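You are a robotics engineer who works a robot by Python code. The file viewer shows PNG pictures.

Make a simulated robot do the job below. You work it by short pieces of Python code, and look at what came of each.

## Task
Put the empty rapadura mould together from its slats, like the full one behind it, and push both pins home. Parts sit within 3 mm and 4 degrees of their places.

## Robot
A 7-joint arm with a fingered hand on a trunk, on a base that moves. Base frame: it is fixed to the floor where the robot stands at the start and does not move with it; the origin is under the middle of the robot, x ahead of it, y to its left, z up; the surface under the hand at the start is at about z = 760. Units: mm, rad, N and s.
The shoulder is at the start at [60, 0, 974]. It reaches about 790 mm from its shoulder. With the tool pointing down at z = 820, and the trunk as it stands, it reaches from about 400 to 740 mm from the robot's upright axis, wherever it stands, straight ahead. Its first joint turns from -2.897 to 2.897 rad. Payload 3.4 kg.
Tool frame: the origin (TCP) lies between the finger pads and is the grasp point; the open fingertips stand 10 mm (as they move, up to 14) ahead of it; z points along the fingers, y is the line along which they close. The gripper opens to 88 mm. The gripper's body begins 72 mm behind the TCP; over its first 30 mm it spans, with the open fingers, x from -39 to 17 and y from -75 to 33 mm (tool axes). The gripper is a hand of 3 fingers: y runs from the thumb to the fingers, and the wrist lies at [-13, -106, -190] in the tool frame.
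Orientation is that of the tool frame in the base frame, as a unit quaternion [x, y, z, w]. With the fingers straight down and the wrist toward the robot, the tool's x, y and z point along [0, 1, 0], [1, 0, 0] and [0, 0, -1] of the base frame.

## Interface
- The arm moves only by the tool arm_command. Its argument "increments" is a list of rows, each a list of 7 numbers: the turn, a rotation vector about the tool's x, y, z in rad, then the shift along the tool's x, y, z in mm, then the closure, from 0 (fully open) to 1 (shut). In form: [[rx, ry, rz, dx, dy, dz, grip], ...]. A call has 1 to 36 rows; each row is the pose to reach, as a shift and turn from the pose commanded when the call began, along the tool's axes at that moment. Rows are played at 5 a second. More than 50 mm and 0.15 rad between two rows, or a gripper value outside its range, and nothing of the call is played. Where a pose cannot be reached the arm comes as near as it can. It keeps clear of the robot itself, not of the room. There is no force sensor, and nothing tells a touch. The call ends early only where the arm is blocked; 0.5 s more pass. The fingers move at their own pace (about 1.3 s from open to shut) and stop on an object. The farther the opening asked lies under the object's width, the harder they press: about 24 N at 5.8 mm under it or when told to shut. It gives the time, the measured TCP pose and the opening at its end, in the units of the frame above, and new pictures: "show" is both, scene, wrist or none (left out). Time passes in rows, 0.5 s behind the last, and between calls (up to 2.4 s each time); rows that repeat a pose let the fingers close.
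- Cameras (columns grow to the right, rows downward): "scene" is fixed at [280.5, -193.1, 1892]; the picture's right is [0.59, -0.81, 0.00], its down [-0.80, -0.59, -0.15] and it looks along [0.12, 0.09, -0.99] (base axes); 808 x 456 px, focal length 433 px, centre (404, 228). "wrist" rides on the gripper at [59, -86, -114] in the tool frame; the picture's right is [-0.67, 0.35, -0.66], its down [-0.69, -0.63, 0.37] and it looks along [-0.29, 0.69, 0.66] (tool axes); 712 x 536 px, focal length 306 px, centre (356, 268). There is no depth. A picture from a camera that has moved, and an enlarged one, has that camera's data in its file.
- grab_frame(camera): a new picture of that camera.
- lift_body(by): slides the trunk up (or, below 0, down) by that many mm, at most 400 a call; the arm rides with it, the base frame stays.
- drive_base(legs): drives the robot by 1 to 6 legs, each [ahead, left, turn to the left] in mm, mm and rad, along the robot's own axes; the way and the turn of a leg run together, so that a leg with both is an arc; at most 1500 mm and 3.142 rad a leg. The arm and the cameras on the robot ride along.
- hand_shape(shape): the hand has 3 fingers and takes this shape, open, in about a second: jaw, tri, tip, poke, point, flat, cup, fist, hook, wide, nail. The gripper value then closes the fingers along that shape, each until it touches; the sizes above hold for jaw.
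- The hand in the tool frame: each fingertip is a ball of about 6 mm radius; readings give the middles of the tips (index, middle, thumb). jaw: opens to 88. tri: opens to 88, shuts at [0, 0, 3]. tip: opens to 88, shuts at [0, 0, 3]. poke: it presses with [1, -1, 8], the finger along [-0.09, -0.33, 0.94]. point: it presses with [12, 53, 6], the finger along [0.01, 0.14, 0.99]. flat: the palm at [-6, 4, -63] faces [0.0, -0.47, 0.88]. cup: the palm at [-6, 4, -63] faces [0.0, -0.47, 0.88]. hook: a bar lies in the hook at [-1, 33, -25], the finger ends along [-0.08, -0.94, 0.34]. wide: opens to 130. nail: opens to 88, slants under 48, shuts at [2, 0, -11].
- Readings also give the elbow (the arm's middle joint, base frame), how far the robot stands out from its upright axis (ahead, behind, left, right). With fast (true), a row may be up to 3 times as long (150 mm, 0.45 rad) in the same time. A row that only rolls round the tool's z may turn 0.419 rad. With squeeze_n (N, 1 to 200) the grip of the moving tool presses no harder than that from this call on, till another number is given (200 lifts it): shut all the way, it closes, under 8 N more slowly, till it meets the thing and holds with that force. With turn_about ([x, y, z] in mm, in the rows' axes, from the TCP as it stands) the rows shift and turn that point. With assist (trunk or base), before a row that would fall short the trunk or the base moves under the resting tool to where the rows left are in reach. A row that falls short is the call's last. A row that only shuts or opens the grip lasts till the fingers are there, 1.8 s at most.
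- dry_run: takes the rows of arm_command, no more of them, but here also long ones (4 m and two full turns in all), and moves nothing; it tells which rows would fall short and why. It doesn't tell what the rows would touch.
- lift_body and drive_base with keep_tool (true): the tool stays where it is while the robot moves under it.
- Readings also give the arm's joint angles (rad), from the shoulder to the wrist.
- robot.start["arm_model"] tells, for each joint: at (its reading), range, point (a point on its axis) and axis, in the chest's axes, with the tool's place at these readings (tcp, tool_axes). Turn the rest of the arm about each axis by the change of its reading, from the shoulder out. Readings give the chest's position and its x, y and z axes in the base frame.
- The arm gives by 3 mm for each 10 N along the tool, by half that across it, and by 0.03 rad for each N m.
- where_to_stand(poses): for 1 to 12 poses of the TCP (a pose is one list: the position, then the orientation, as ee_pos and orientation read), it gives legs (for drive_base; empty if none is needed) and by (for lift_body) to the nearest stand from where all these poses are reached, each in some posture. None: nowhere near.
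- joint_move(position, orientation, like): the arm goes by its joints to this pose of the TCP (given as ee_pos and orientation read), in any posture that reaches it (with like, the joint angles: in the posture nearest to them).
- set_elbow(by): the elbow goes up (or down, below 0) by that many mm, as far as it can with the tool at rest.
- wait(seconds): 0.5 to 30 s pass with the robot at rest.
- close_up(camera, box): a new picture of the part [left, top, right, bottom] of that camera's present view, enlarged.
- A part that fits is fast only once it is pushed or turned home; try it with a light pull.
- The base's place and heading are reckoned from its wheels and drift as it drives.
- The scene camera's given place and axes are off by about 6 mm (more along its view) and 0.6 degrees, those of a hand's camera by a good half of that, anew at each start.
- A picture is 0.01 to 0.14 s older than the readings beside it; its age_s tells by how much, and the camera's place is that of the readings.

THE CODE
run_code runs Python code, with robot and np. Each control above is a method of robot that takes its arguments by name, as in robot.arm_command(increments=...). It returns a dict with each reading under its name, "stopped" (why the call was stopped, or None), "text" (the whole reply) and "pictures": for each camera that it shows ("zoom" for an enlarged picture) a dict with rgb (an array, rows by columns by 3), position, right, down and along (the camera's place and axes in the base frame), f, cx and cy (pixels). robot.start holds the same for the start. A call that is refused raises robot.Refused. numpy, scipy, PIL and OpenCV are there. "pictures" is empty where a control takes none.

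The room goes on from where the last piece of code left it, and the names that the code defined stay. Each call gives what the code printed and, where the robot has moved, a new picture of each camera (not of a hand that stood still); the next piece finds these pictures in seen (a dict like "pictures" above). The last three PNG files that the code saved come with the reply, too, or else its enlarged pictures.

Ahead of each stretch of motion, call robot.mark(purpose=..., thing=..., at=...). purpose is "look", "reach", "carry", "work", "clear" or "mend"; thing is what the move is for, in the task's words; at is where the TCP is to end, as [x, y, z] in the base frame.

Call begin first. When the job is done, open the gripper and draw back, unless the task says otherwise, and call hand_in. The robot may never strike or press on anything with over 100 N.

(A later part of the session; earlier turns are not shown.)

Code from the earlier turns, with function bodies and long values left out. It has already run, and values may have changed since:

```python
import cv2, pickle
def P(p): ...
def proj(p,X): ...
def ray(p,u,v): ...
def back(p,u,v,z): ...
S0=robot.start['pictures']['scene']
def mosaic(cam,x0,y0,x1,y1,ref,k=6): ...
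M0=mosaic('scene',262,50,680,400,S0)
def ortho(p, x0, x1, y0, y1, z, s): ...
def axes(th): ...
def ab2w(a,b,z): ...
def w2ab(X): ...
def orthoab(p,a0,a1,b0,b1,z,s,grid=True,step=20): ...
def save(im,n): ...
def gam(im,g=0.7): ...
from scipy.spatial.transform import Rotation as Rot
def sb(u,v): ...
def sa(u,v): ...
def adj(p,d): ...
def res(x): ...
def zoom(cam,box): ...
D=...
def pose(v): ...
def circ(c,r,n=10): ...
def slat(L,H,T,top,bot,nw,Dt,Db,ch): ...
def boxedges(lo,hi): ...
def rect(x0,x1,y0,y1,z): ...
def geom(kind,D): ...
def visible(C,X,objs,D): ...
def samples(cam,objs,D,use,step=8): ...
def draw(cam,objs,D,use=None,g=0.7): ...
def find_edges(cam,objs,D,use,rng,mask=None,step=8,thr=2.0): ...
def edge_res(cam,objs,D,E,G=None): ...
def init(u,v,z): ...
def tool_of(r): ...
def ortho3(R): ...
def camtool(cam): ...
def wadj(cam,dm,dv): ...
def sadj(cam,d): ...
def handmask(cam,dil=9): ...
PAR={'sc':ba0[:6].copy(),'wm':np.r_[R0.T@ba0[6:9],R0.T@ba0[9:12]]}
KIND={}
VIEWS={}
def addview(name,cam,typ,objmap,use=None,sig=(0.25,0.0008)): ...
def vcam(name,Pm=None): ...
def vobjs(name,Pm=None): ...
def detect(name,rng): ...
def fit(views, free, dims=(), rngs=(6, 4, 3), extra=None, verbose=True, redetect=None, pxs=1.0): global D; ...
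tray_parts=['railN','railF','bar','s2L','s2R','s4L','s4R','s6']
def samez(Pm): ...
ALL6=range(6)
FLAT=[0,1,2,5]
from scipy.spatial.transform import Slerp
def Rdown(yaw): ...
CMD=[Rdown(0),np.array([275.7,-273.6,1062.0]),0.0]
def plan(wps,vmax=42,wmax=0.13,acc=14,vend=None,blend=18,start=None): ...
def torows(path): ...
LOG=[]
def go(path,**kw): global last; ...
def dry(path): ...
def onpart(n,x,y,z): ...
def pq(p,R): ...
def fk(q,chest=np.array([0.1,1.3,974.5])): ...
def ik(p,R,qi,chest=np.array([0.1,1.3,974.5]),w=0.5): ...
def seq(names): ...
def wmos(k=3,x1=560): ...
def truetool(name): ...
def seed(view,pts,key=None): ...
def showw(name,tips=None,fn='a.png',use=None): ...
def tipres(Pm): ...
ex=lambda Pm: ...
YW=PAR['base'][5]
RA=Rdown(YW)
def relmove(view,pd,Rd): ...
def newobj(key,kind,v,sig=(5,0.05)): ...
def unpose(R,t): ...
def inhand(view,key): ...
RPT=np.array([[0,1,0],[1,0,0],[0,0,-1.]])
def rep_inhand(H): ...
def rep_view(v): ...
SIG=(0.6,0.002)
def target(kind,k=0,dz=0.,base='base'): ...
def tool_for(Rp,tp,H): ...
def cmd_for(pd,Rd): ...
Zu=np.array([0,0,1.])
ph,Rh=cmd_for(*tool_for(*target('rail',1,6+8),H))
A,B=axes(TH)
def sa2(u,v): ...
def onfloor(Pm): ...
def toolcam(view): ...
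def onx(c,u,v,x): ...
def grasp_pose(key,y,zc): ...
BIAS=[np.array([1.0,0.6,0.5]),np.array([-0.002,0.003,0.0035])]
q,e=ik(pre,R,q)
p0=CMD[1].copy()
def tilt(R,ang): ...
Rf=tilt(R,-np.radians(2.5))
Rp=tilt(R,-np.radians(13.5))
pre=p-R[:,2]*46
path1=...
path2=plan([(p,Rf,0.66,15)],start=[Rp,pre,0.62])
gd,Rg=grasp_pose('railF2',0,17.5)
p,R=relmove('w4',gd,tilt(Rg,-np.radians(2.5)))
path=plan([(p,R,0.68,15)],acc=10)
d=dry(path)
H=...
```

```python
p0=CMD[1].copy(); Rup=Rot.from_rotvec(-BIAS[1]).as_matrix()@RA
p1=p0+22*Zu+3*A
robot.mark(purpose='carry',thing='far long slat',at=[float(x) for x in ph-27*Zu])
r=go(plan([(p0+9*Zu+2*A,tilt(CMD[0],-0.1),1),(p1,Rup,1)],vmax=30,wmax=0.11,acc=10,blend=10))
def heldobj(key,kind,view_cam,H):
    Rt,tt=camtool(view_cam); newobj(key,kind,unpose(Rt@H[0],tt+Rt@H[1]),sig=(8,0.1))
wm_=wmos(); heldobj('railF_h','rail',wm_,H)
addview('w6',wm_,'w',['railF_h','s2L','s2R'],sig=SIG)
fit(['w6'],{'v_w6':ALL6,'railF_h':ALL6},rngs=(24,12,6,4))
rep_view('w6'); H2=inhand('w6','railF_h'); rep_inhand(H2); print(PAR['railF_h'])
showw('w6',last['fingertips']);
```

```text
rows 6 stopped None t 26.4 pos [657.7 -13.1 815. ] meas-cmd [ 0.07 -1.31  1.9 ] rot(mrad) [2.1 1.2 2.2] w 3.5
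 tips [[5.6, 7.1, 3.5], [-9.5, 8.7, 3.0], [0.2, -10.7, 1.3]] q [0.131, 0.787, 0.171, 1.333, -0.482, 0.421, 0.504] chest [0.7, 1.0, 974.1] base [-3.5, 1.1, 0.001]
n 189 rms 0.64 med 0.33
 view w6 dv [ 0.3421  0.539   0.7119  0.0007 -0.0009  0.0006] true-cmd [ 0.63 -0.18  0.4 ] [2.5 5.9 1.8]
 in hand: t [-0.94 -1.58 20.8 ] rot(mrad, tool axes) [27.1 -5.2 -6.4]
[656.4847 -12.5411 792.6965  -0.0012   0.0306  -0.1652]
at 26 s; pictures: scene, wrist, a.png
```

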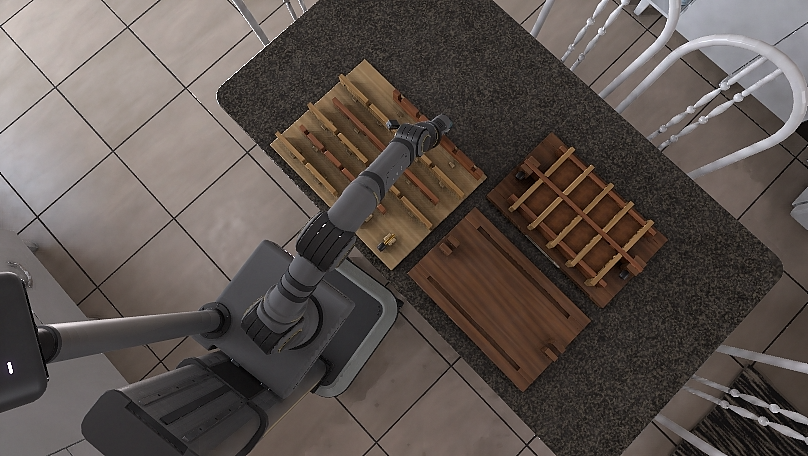

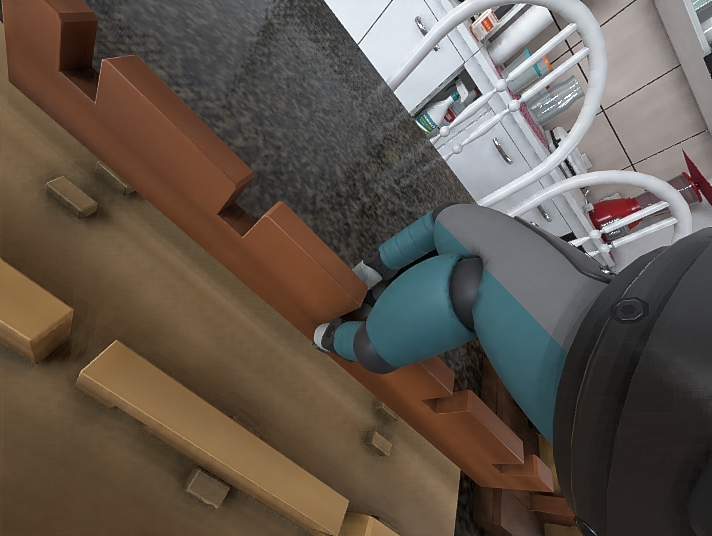

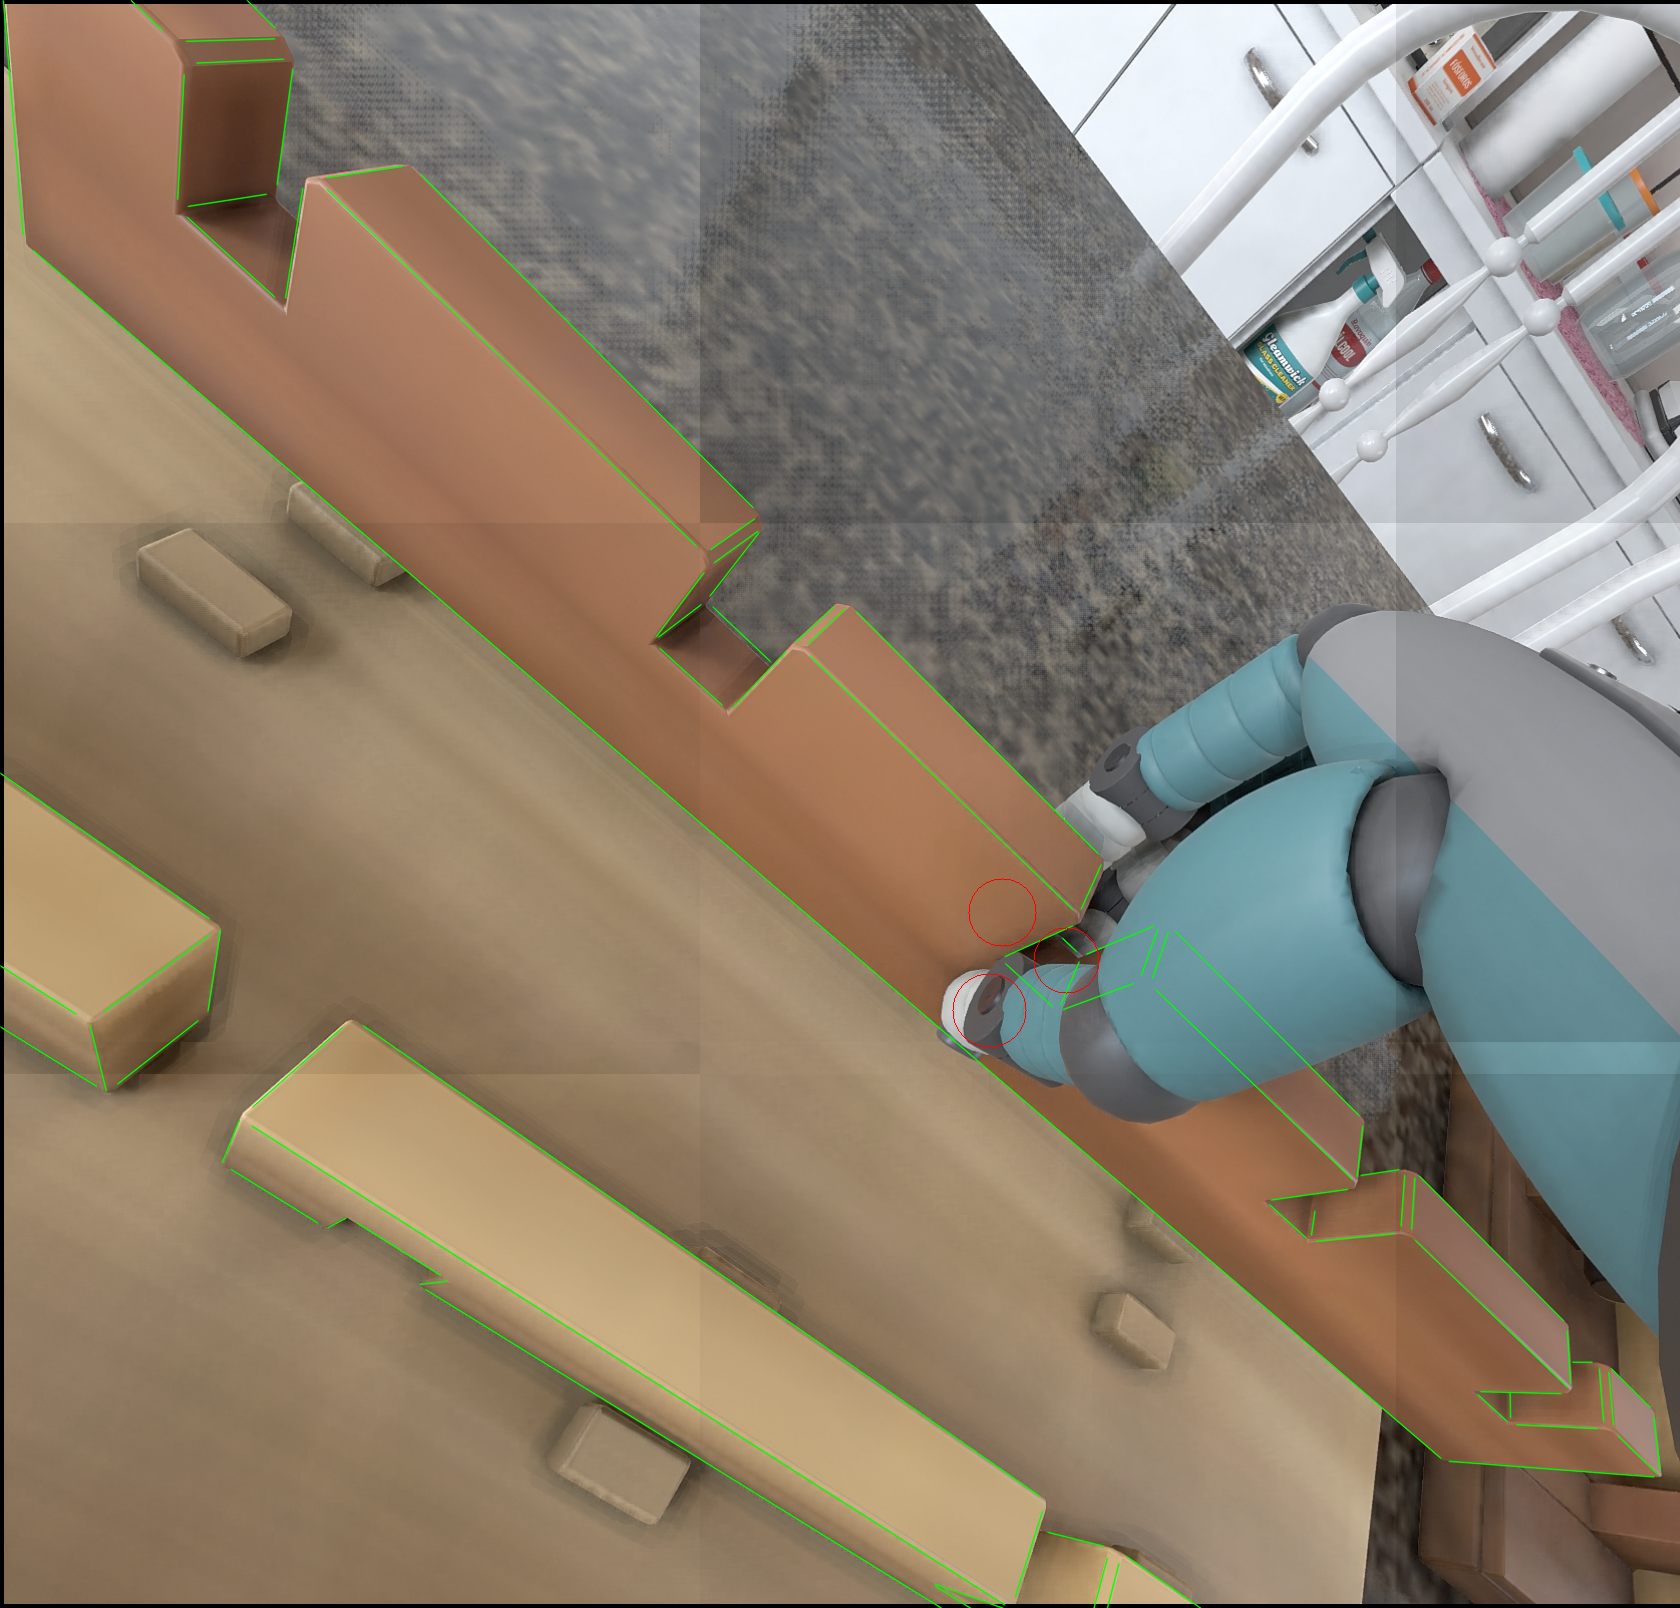

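```python
H=H2
BIAS=[np.array([0.6,-0.2,0.8]),np.array([-0.001,0.006,0.004])]
ph,Rh=cmd_for(*tool_for(*target('rail',1,6+6),H))
p0=CMD[1].copy(); zc=835+21
robot.mark(purpose='carry',thing='far long slat',at=[float(x) for x in ph-12*Zu])
path=plan([(np.r_[p0[:2],zc],CMD[0],1),(np.r_[ph[:2],zc],Rh,1),(ph,Rh,1,15)],blend=[20,22],acc=7,vmax=38)
r=go(path)
def smos(box): return mosaic('scene',*box,S0)
wm_=wmos(); heldobj('railF_p','rail',wm_,H)
addview('w7',wm_,'w',['railF_p','base'],sig=SIG)
addview('s7',smos([400,200,600,400]),'s',['railF_p','base'])
fit(['w7'],{'v_w7':ALL6,'railF_p':ALL6},rngs=(24,12,6,4))
rep_view('w7'); H=inhand('w7','railF_p'); rep_inhand(H)
def err(key,kind,k,base='base'):
    Rp,tp=pose(PAR[key]); Rd,td=target(kind,k,base=base); Rb=pose(PAR[base])[0]
    print(' part-target in base axes: t',(Rb.T@(tp-td)).round(2),'rot mrad',(Rb.T@Rot.from_matrix(Rp@Rd.T).as_rotvec()*1000).round(1))
err('railF_p','rail',1)
fit(['w7','s7'],{'v_w7':ALL6,'railF_p':ALL6},rngs=(4,3)); err('railF_p','rail',1)
showw('w7'); save(draw(vcam('s7'),vobjs('s7'),D),'b.png')
```

```text
rows 20 stopped None t 31.6 pos [ 499.9 -400.8  808.8] meas-cmd [ 0.97 -1.22  0.68] rot(mrad) [-3.9  5.4  0.6] w 2.6
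 tips [[5.0, 6.4, 4.6], [-9.5, 8.7, 3.0], [0.2, -10.7, 1.3]] q [1.295, 1.021, 0.742, 1.178, -0.243, 0.586, -0.66] chest [0.1, -0.5, 974.2] base [-3.5, 1.1, 0.001]
n 157 rms 0.57 med 0.25
 view w7 dv [-0.6141  0.1086 -0.3653 -0.0007  0.0003  0.0013] true-cmd [ 1.49 -1.46 -0.82] [-2.2  8.8  1.7]
 in hand: t [-1.54 -1.82 21.04] rot(mrad, tool axes) [ 37.7 -29.8  13.8]
 part-target in base axes: t [ 0.79 -1.72 10.14] rot mrad [-25.9  13.3 -22.8]
n 623 rms 0.45 med 0.22
 part-target in base axes: t [ 0.69 -0.99 10.3 ] rot mrad [-26.2  12.5 -23.1]
at 32 s; pictures: scene, wrist, a.png, b.png
```

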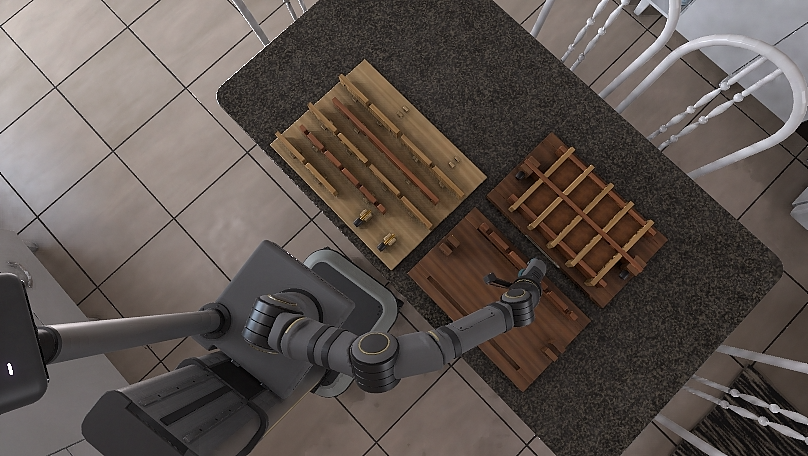

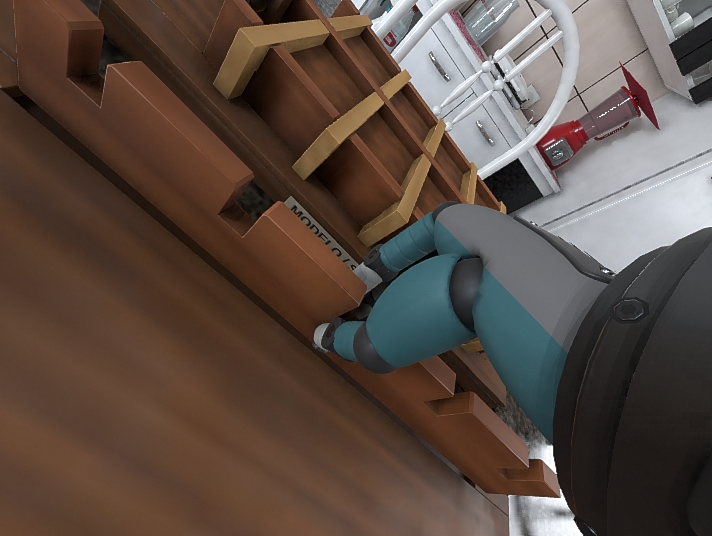

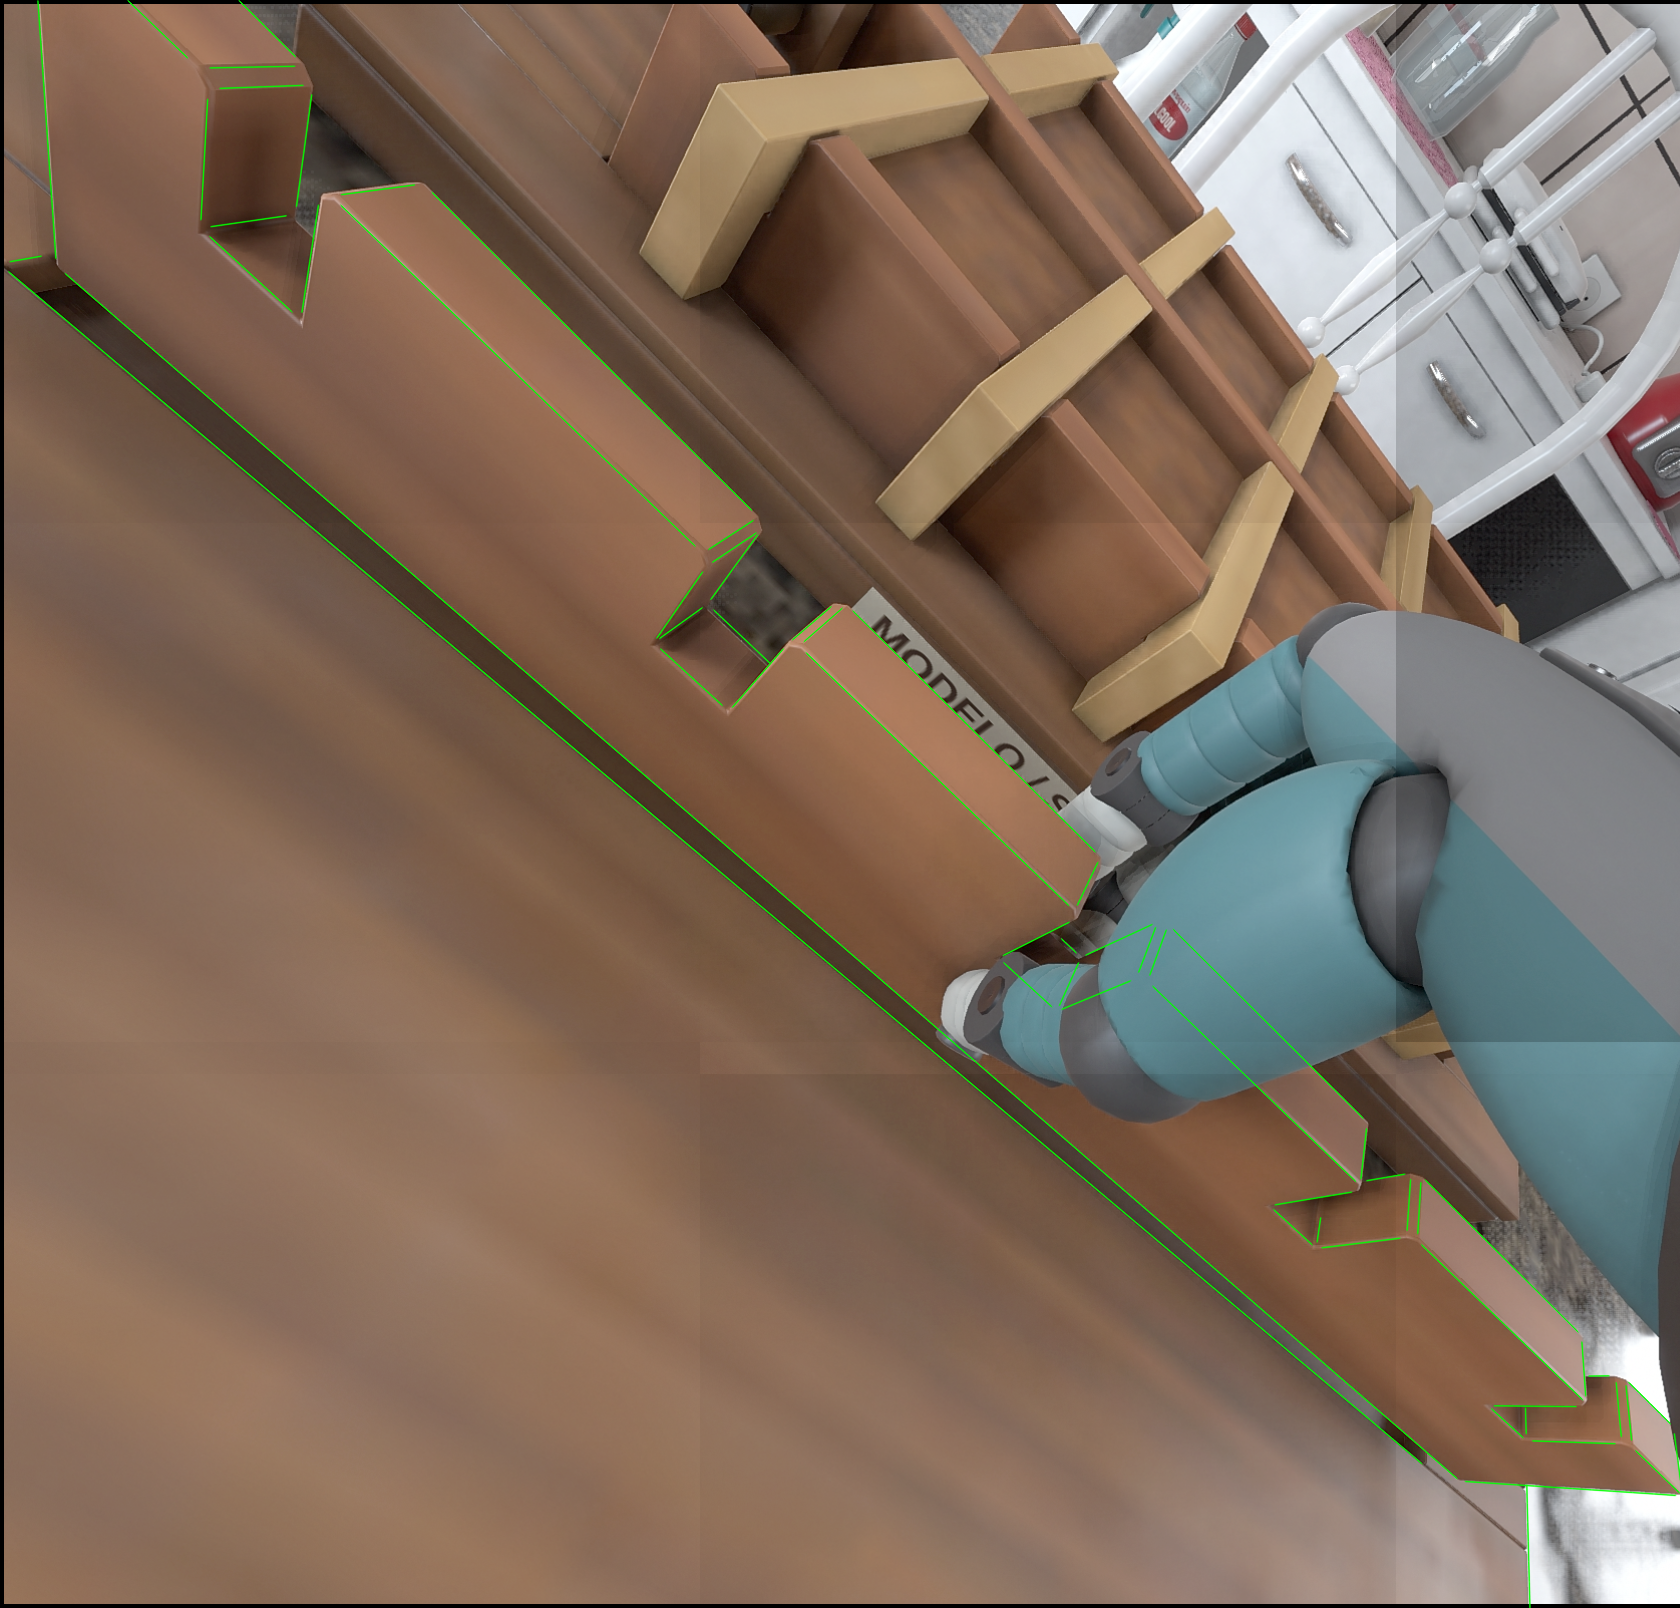

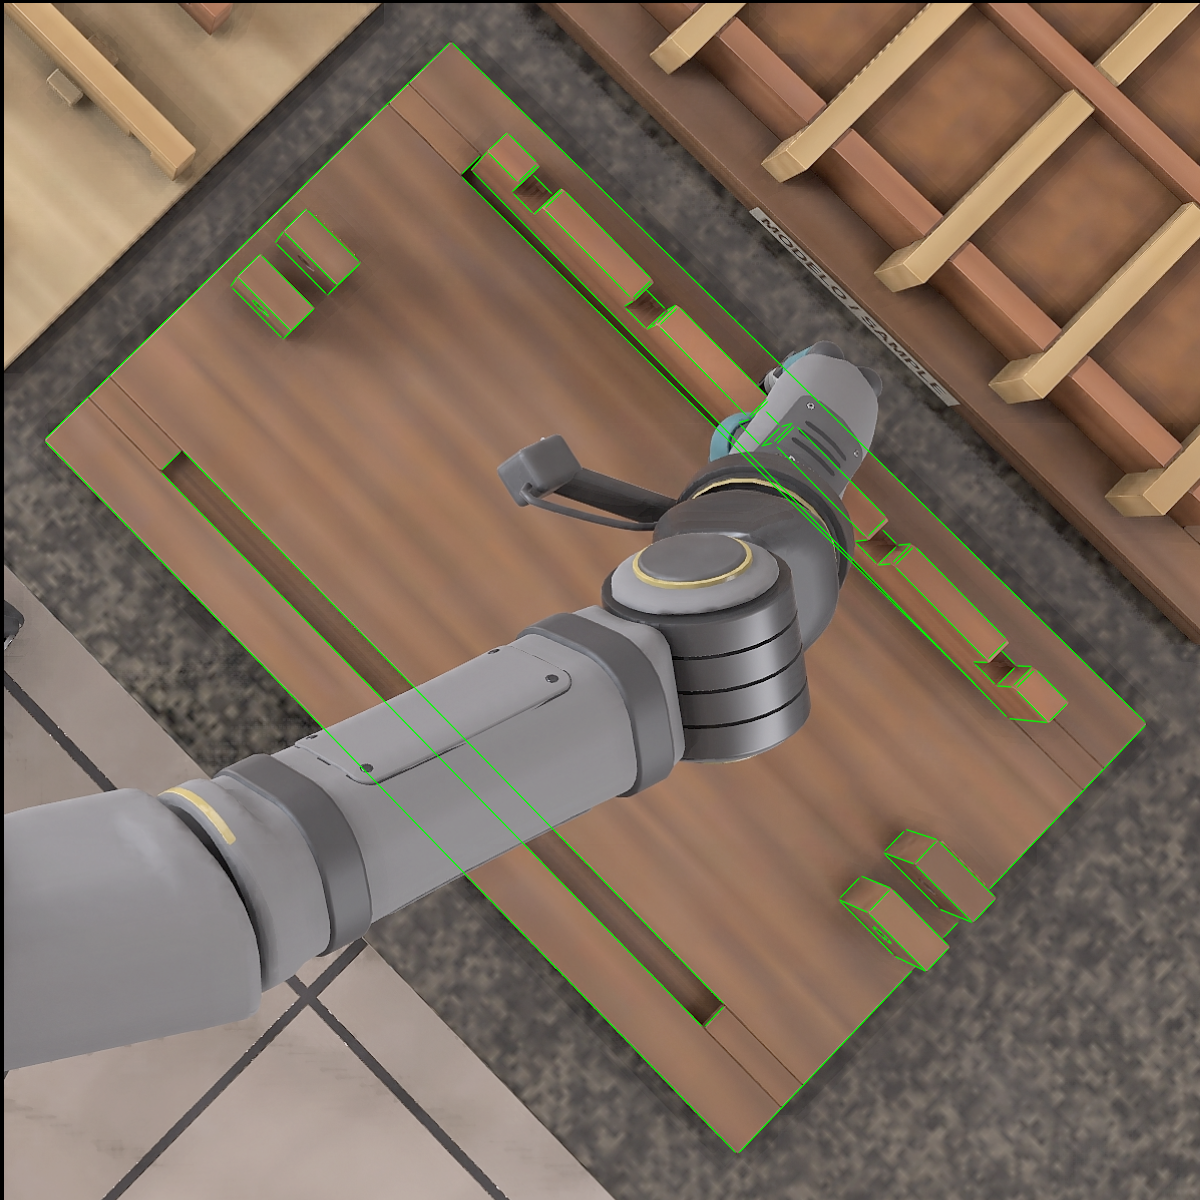

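```python
def correct(key,kind,k,t_des,rot_des=(0,0,0),base='base',frm=None):
    """command that brings the held part from its measured pose to target + (t_des, rot_des in base axes, mrad)"""
    Rp,tp=pose(PAR[key]); Rd,td=target(kind,k,base=base); Rb=pose(PAR[base])[0]
    Rd=Rot.from_rotvec(Rb@np.array(rot_des,float)/1000).as_matrix()@Rd; td=td+Rb@np.array(t_des,float)
    dR=Rd@Rp.T; C=frm or CMD
    return td+dR@(C[1]-tp), dR@C[0]
NV=[10]
def measure(kind,k,H,static=('base',),sbox=(400,200,600,400),use=None,rngs=(20,10,5),show=True,scene=True):
    NV[0]+=1; n=NV[0]; key=f'h{n}'; wv=f'w{n}'; sv=f's{n}_'
    wm_=wmos(); heldobj(key,kind,wm_,H)
    addview(wv,wm_,'w',[key]+list(static),sig=SIG,use=use and [key]+list(use))
    fit([wv],{'v_'+wv:ALL6,key:ALL6},rngs=rngs); err(key,kind,k)
    if scene:
        addview(sv,smos(list(sbox)),'s',[key]+list(static),use=[key])
        fit([wv,sv],{'v_'+wv:ALL6,key:ALL6},rngs=(5,3)); err(key,kind,k)
    rep_view(wv); H=inhand(wv,key); rep_inhand(H)
    if show:
        im=draw(vcam(wv),vobjs(wv),D); im=cv2.resize(im,None,fx=0.7,fy=0.7,interpolation=cv2.INTER_AREA)
        if scene:
            i2=draw(vcam(sv),vobjs(sv),D); i2=cv2.resize(i2,(int(i2.shape[1]*im.shape[0]/i2.shape[0]),im.shape[0]),interpolation=cv2.INTER_AREA); im=np.hstack([im,i2])
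        save(im,'a.png')
    return key,H,wv
p,R=correct('railF_p','rail',1,(0,-0.4,10.3),(-16,0,0))
r=go([((CMD[1]+p)/2+0.5*Zu,Slerp([0,1],Rot.from_matrix([CMD[0],R]))(0.5).as_matrix(),1),(p,R,1)])
key,H,wv=measure('rail',1,H)
```

```text
rows 2 stopped None t 32.2 pos [ 498.1 -401.2  810.6] meas-cmd [ 0.1  -2.15  2.47] rot(mrad) [ 2.   5.2 -2.6] w 2.7
 tips [[5.0, 6.4, 4.6], [-9.5, 8.7, 3.0], [0.2, -10.7, 1.3]] q [1.319, 1.037, 0.771, 1.176, -0.23, 0.597, -0.7] chest [-0.0, -0.6, 974.2] base [-3.5, 1.1, 0.001]
n 143 rms 0.75 med 0.39
 part-target in base axes: t [-2.44 -1.33 10.56] rot mrad [-30.5   5.2  -4.9]
n 248 rms 0.65 med 0.48
 part-target in base axes: t [-1.47 -1.11  9.55] rot mrad [-29.6   5.9  -6.1]
 view w11 dv [ 0.3618  0.1479 -1.5286 -0.0042  0.0019  0.0068] true-cmd [ 0.19 -0.78 -1.29] [-2.5  9.   5.2]
 in hand: t [-1.93 -1.98 21.13] rot(mrad, tool axes) [ 42.6 -43.7  23.5]
at 32 s; pictures: scene, wrist
```

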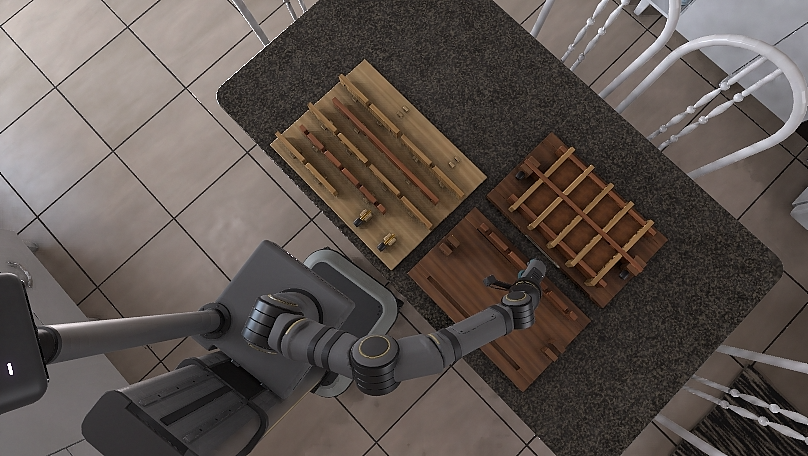

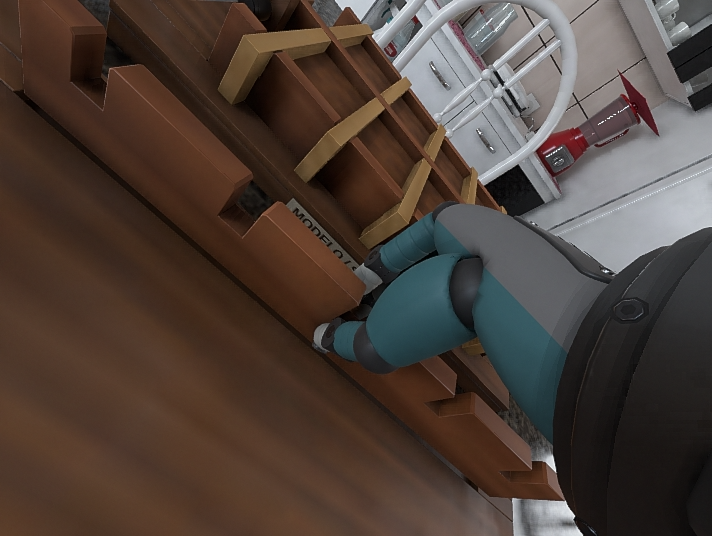

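View /workdir/runs/start0/a.png

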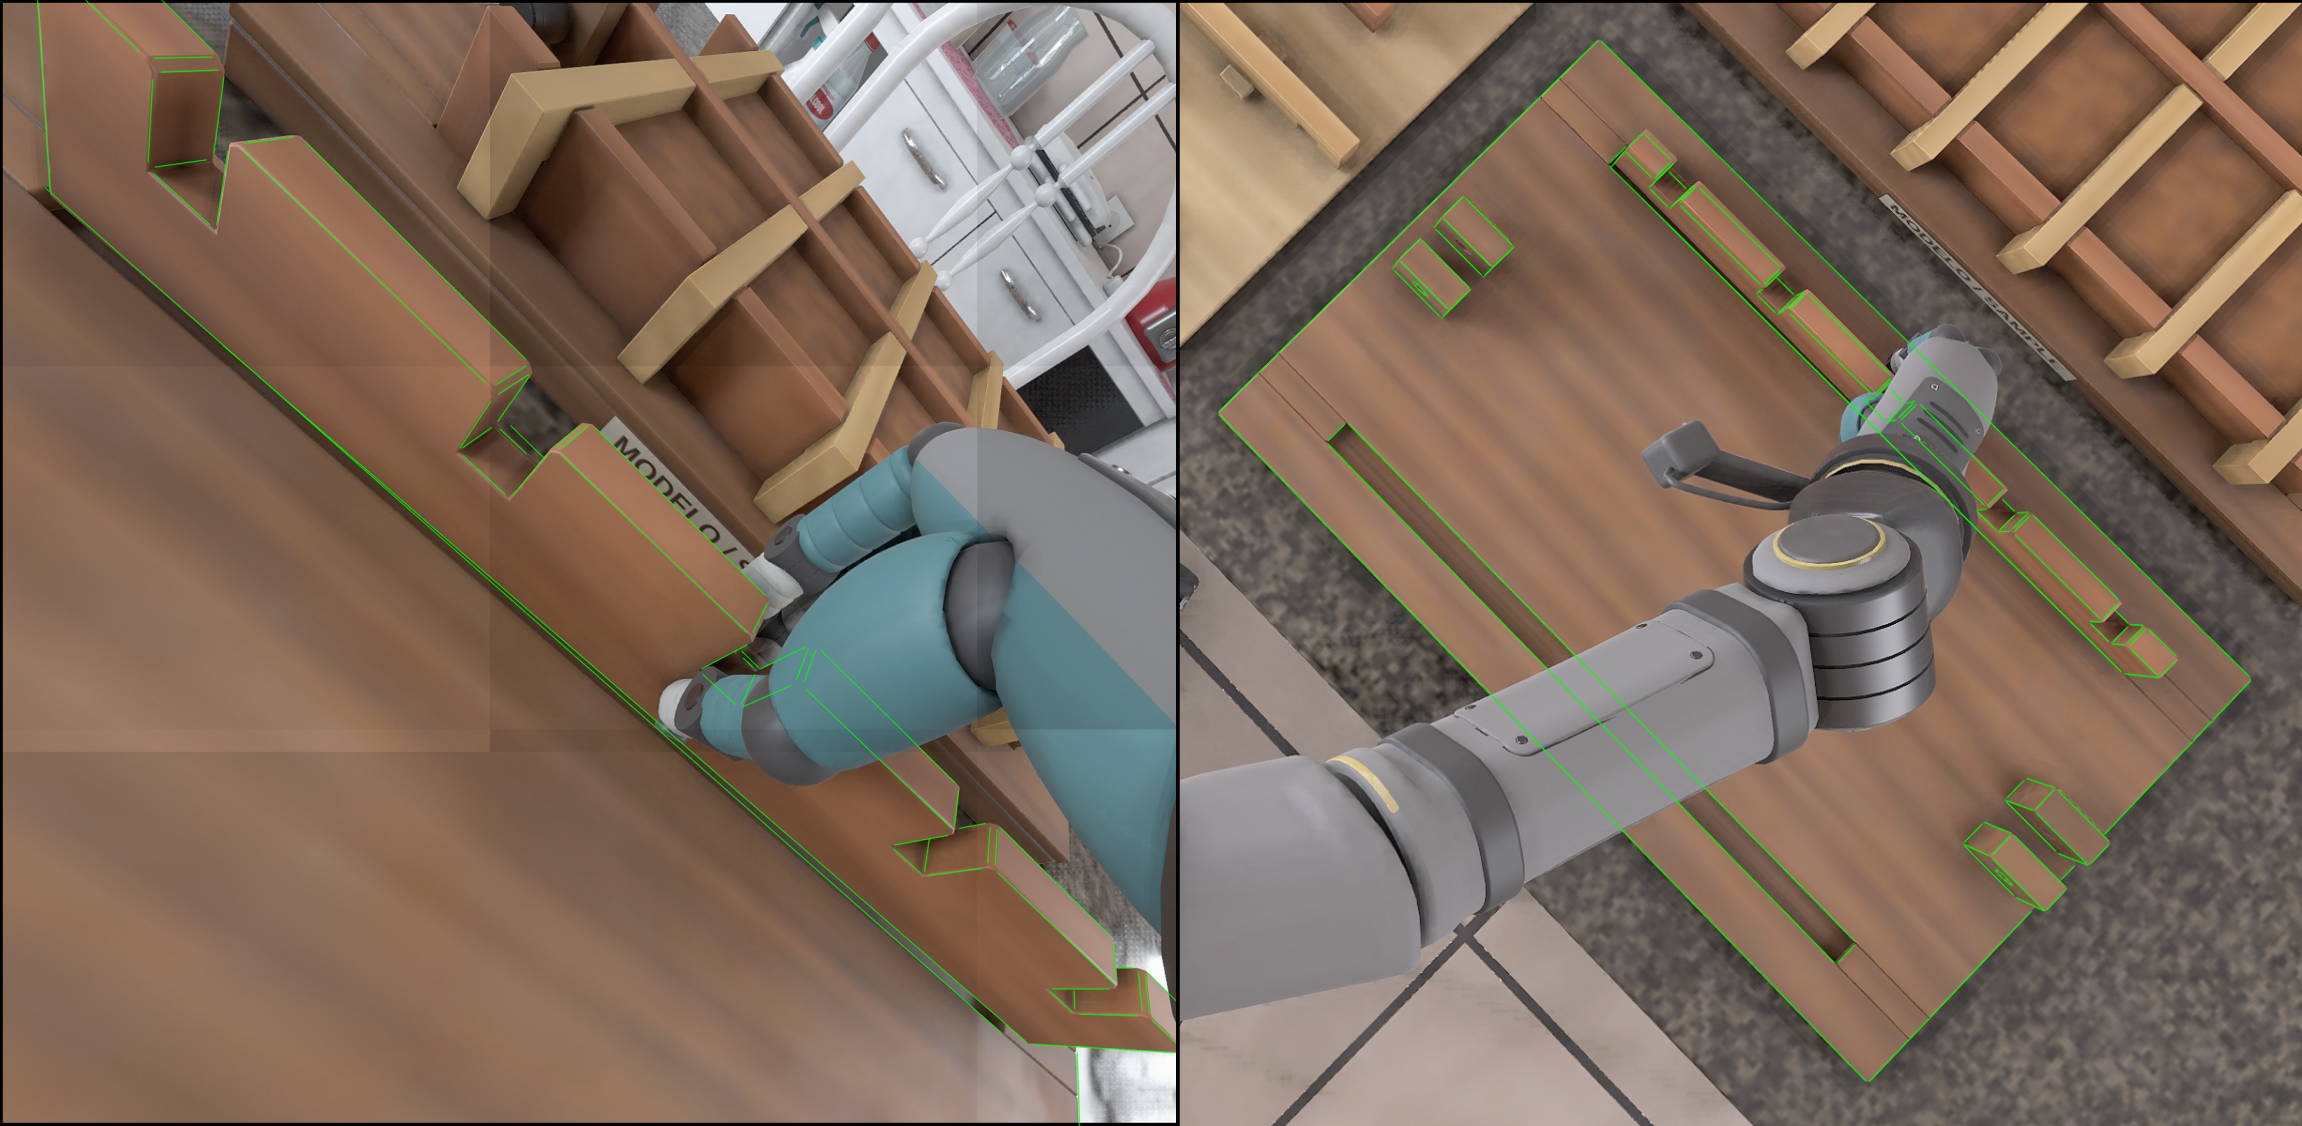

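```python
_geom=geom
GC={}
def geom(kind,D):
    key=(kind,tuple(D.values()))
    if key in GC: return GC[key]
    if kind=='full':
        S=[];Bx=[]
        def add(k,R,t):
            s,b=_geom(k,D); S.append(s@R.T+t); bb=b@R.T+t; Bx.append(np.stack([bb.min(1),bb.max(1)],1))
        I=np.eye(3); Rz=np.array([[0,1,0],[-1,0,0],[0,0,1.]])
        add('base',I,np.zeros(3)); add('bar',I,np.zeros(3))
        for k in(-1,1): add('rail',I,np.array([k*D['ga'],0,-6.]))
        for k in range(-2,3): add('cross',Rz,np.array([0,k*D['p'],0]))
        Bx.append(np.array([[[-88,-130,0],[88,130,30.]],[[-45,171,11],[-20,189,29]],[[-45,-189,11],[-20,-171,29]]]))
        out=np.concatenate(S),np.concatenate(Bx)
    else: out=_geom(kind,D)
    if len(GC)>400: GC.clear()
    GC[key]=out; return out
cs=vcam('s0'); A0,B0=axes(np.radians(-9))
def sc_(u,v,z): return back(cs,*proj(M0,A0*(900-v/3)+B0*(-110-u/3)+780*Zu),z)
zb=PAR['base'][2]
cc=(sc_(37,35,zb)+sc_(1262,38,zb)+sc_(33,780,zb)+sc_(1254,786,zb))/4
PAR['full']=np.r_[cc,0,0,YW]; KIND['full']='full'
for v in('s0','w0','w3','w7','w11'):
    VIEWS[v]['objs'].append('full'); VIEWS[v]['use'].append('full')
fit(['s0'],{'full':[0,1,5]},rngs=(5,3)); print(PAR['full'])
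free={'sc':ALL6,'wm':ALL6,'base':FLAT,'full':FLAT,'railF_p':ALL6,'railF2':ALL6}; free.update({n:FLAT for n in tray_parts}); free.update({'v_'+v:ALL6 for v in('w0','w1','w3','w4','w7')})
fit(['s0','s1','s2','s7','w0','w1','w3','w4','w7'],free,extra=ex,rngs=(5,3))
for n in ['sc','wm','base','full','v_w0','v_w1','v_w3','v_w4','v_w7']: print(n,PAR[n].round(4))
err('railF_p','rail',1)
PAR['v_w11']=PAR['v_w7'].copy(); VIEWS['w11']['use']=['full']; fit(['w11'],{'v_w11':ALL6},rngs=(12,6,3))
VIEWS['w11']['use']=['h11']; fit(['w11'],{'h11':ALL6},rngs=(12,6,3)); err('h11','rail',1)
VIEWS['w11']['use']=['h11','full','base']; fit(['w11','s11_'],{'v_w11':ALL6,'h11':ALL6},rngs=(4,3)); err('h11','rail',1); rep_view('w11'); H=inhand('w11','h11'); rep_inhand(H)
showw('w11');
```

```text
n 2385 rms 0.49 med 0.25
[ 698.8042 -434.96    782.0768    0.        0.       -0.1701]
n 6226 rms 0.5 med 0.27
sc [ 2.1316 -0.694  15.0155  0.0094  0.0078 -0.0049]
wm [-1.4366 -1.3489 -1.5199  0.0008 -0.0018 -0.0054]
base [ 406.8734 -384.6656  783.1638    0.        0.       -0.169 ]
full [ 697.7132 -434.3501  783.9292    0.        0.       -0.1691]
v_w0 [-0.1992 -0.1753 -0.0894  0.0005 -0.0006 -0.0001]
v_w1 [-0.5742 -0.4345 -0.2939 -0.0009 -0.0013  0.0002]
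v_w3 [ 0.8164 -0.0029 -0.3488 -0.0001  0.0012 -0.0008]
v_w4 [ 0.6421 -0.0643  0.2636  0.0004  0.      0.0011]
v_w7 [-0.9031  0.5341  0.2755  0.0003  0.0008  0.001 ]
 part-target in base axes: t [ 0.45 -0.91 10.83] rot mrad [-25.5  14.3 -22.7]
n 348 rms 0.62 med 0.44
n 117 rms 0.52 med 0.22
 part-target in base axes: t [-0.6  -0.92 10.94] rot mrad [-26.6   8.2 -14.6]
n 650 rms 0.59 med 0.41
 part-target in base axes: t [-0.65 -0.89 11.03] rot mrad [-26.4   6.7 -14.6]
 view w11 dv [ 1.2268 -0.2623 -0.2067 -0.0006  0.0024 -0.0022] true-cmd [ 1.06 -1.19  0.03] [ 1.2  9.6 -3.7]
 in hand: t [-1.37 -2.86 19.86] rot(mrad, tool axes) [ 42.1 -44.   22. ]
at 32 s; pictures: a.png
```

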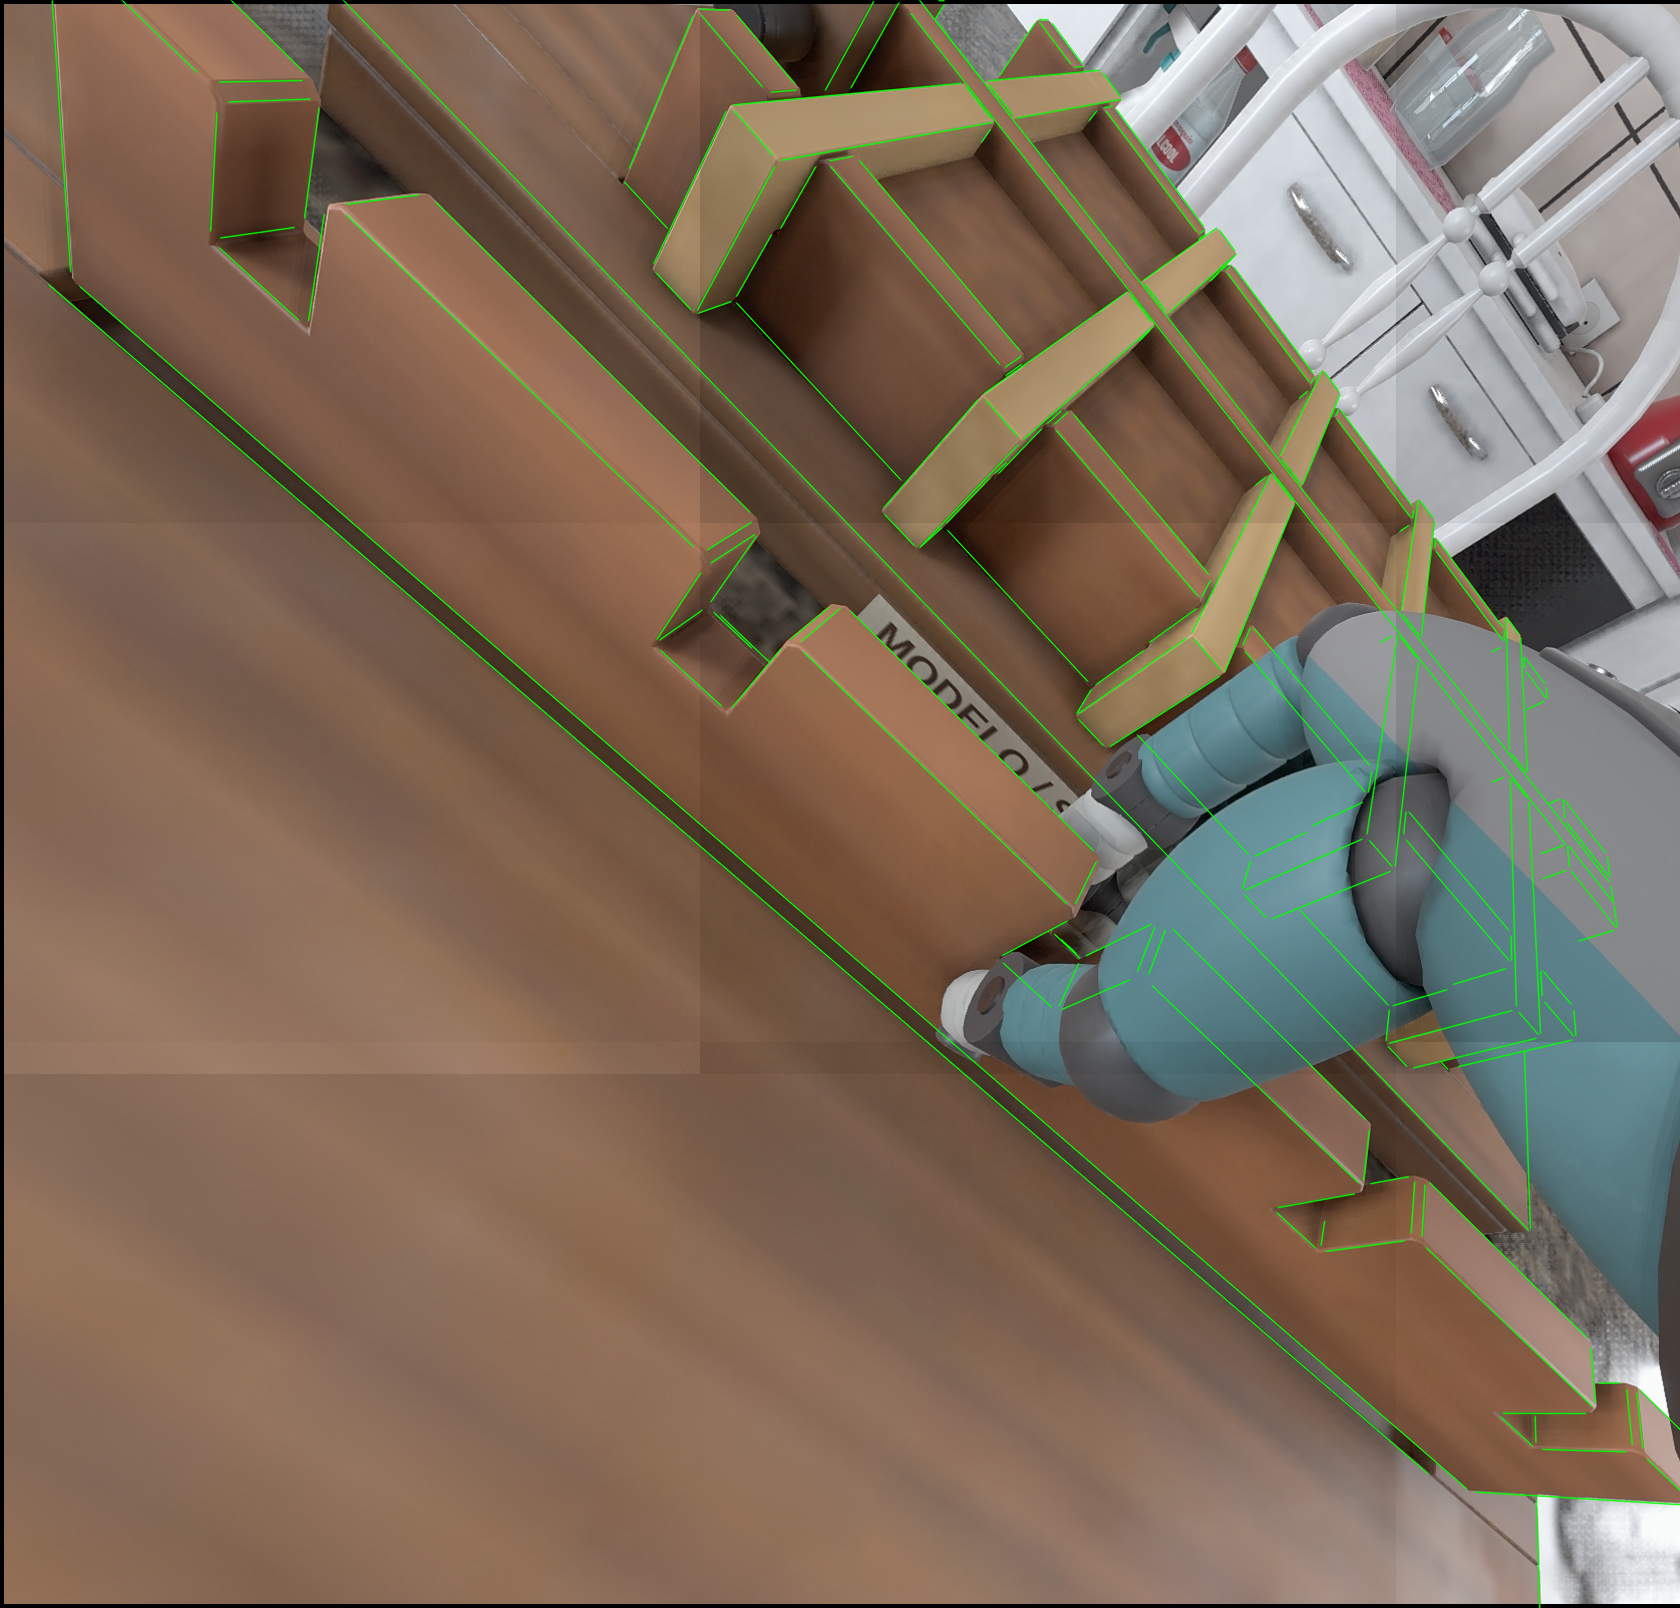

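```python
def measure(kind,k,H,static=('base','full'),first=('full',),sbox=(400,200,600,400),rngs=(24,12,6,3),show=True,scene=True):
    NV[0]+=1; n=NV[0]; key=f'h{n}'; wv=f'w{n}'; sv=f's{n}_'
    wm_=wmos(); heldobj(key,kind,wm_,H)
    addview(wv,wm_,'w',[key]+list(static),sig=SIG); V=VIEWS[wv]
    V['use']=[key]; fit([wv],{key:ALL6},rngs=rngs,verbose=False); H=inhand(wv,key)
    V['use']=list(first); fit([wv],{'v_'+wv:ALL6},rngs=(10,5,3),verbose=False)
    Rt,tt=truetool(wv); PAR[key]=unpose(Rt@H[0],tt+Rt@H[1])
    V['use']=[key]+list(static); fit([wv],{'v_'+wv:ALL6,key:ALL6},rngs=(4,3)); err(key,kind,k)
    if scene:
        addview(sv,smos(list(sbox)),'s',[key]+list(static),use=[key])
        fit([wv,sv],{'v_'+wv:ALL6,key:ALL6},rngs=(4,3)); err(key,kind,k)
    rep_view(wv); H=inhand(wv,key); rep_inhand(H)
    if show:
        save(cv2.resize(draw(vcam(wv),vobjs(wv),D),None,fx=0.75,fy=0.75,interpolation=cv2.INTER_AREA),'a.png')
        if scene and show>1: save(draw(vcam(sv),vobjs(sv),D),'b.png')
    return key,H,wv
def small(p,R,n=2,g=1):
    sl=Slerp([0,1],Rot.from_matrix([CMD[0],R])); return [(CMD[1]+(p-CMD[1])*s,sl(s).as_matrix(),g) for s in np.arange(1,n+1)/n]
p,R=correct('h11','rail',1,(0,-0.4,8.3),(-26,0,6))
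r=go(small(p,R,3))
key,H,wv=measure('rail',1,H)
```

```text
rows 3 stopped None t 33.2 pos [ 500.1 -400.2  806.2] meas-cmd [ 1.54 -1.56  0.79] rot(mrad) [ 2.5 -4.1 -4.9] w 2.7
 tips [[5.0, 6.4, 4.6], [-9.5, 8.7, 3.0], [0.2, -10.7, 1.3]] q [1.33, 1.054, 0.789, 1.173, -0.229, 0.595, -0.731] chest [-0.0, -0.5, 974.2] base [-3.5, 1.1, 0.001]
n 496 rms 0.6 med 0.42
 part-target in base axes: t [ 0.79 -0.44  8.93] rot mrad [-26.5  -4.5   4.8]
n 636 rms 0.58 med 0.39
 part-target in base axes: t [ 0.76 -0.41  8.95] rot mrad [-26.5  -5.4   4.7]
 view w12 dv [ 0.6668 -1.0463  0.0797 -0.0019  0.0029 -0.0028] true-cmd [ 1.7  -1.29  0.73] [ 0.3  3.6 -4.1]
 in hand: t [-1.37 -2.85 19.88] rot(mrad, tool axes) [ 42.7 -44.8  22.8]
at 33 s; pictures: scene, wrist, a.png
```

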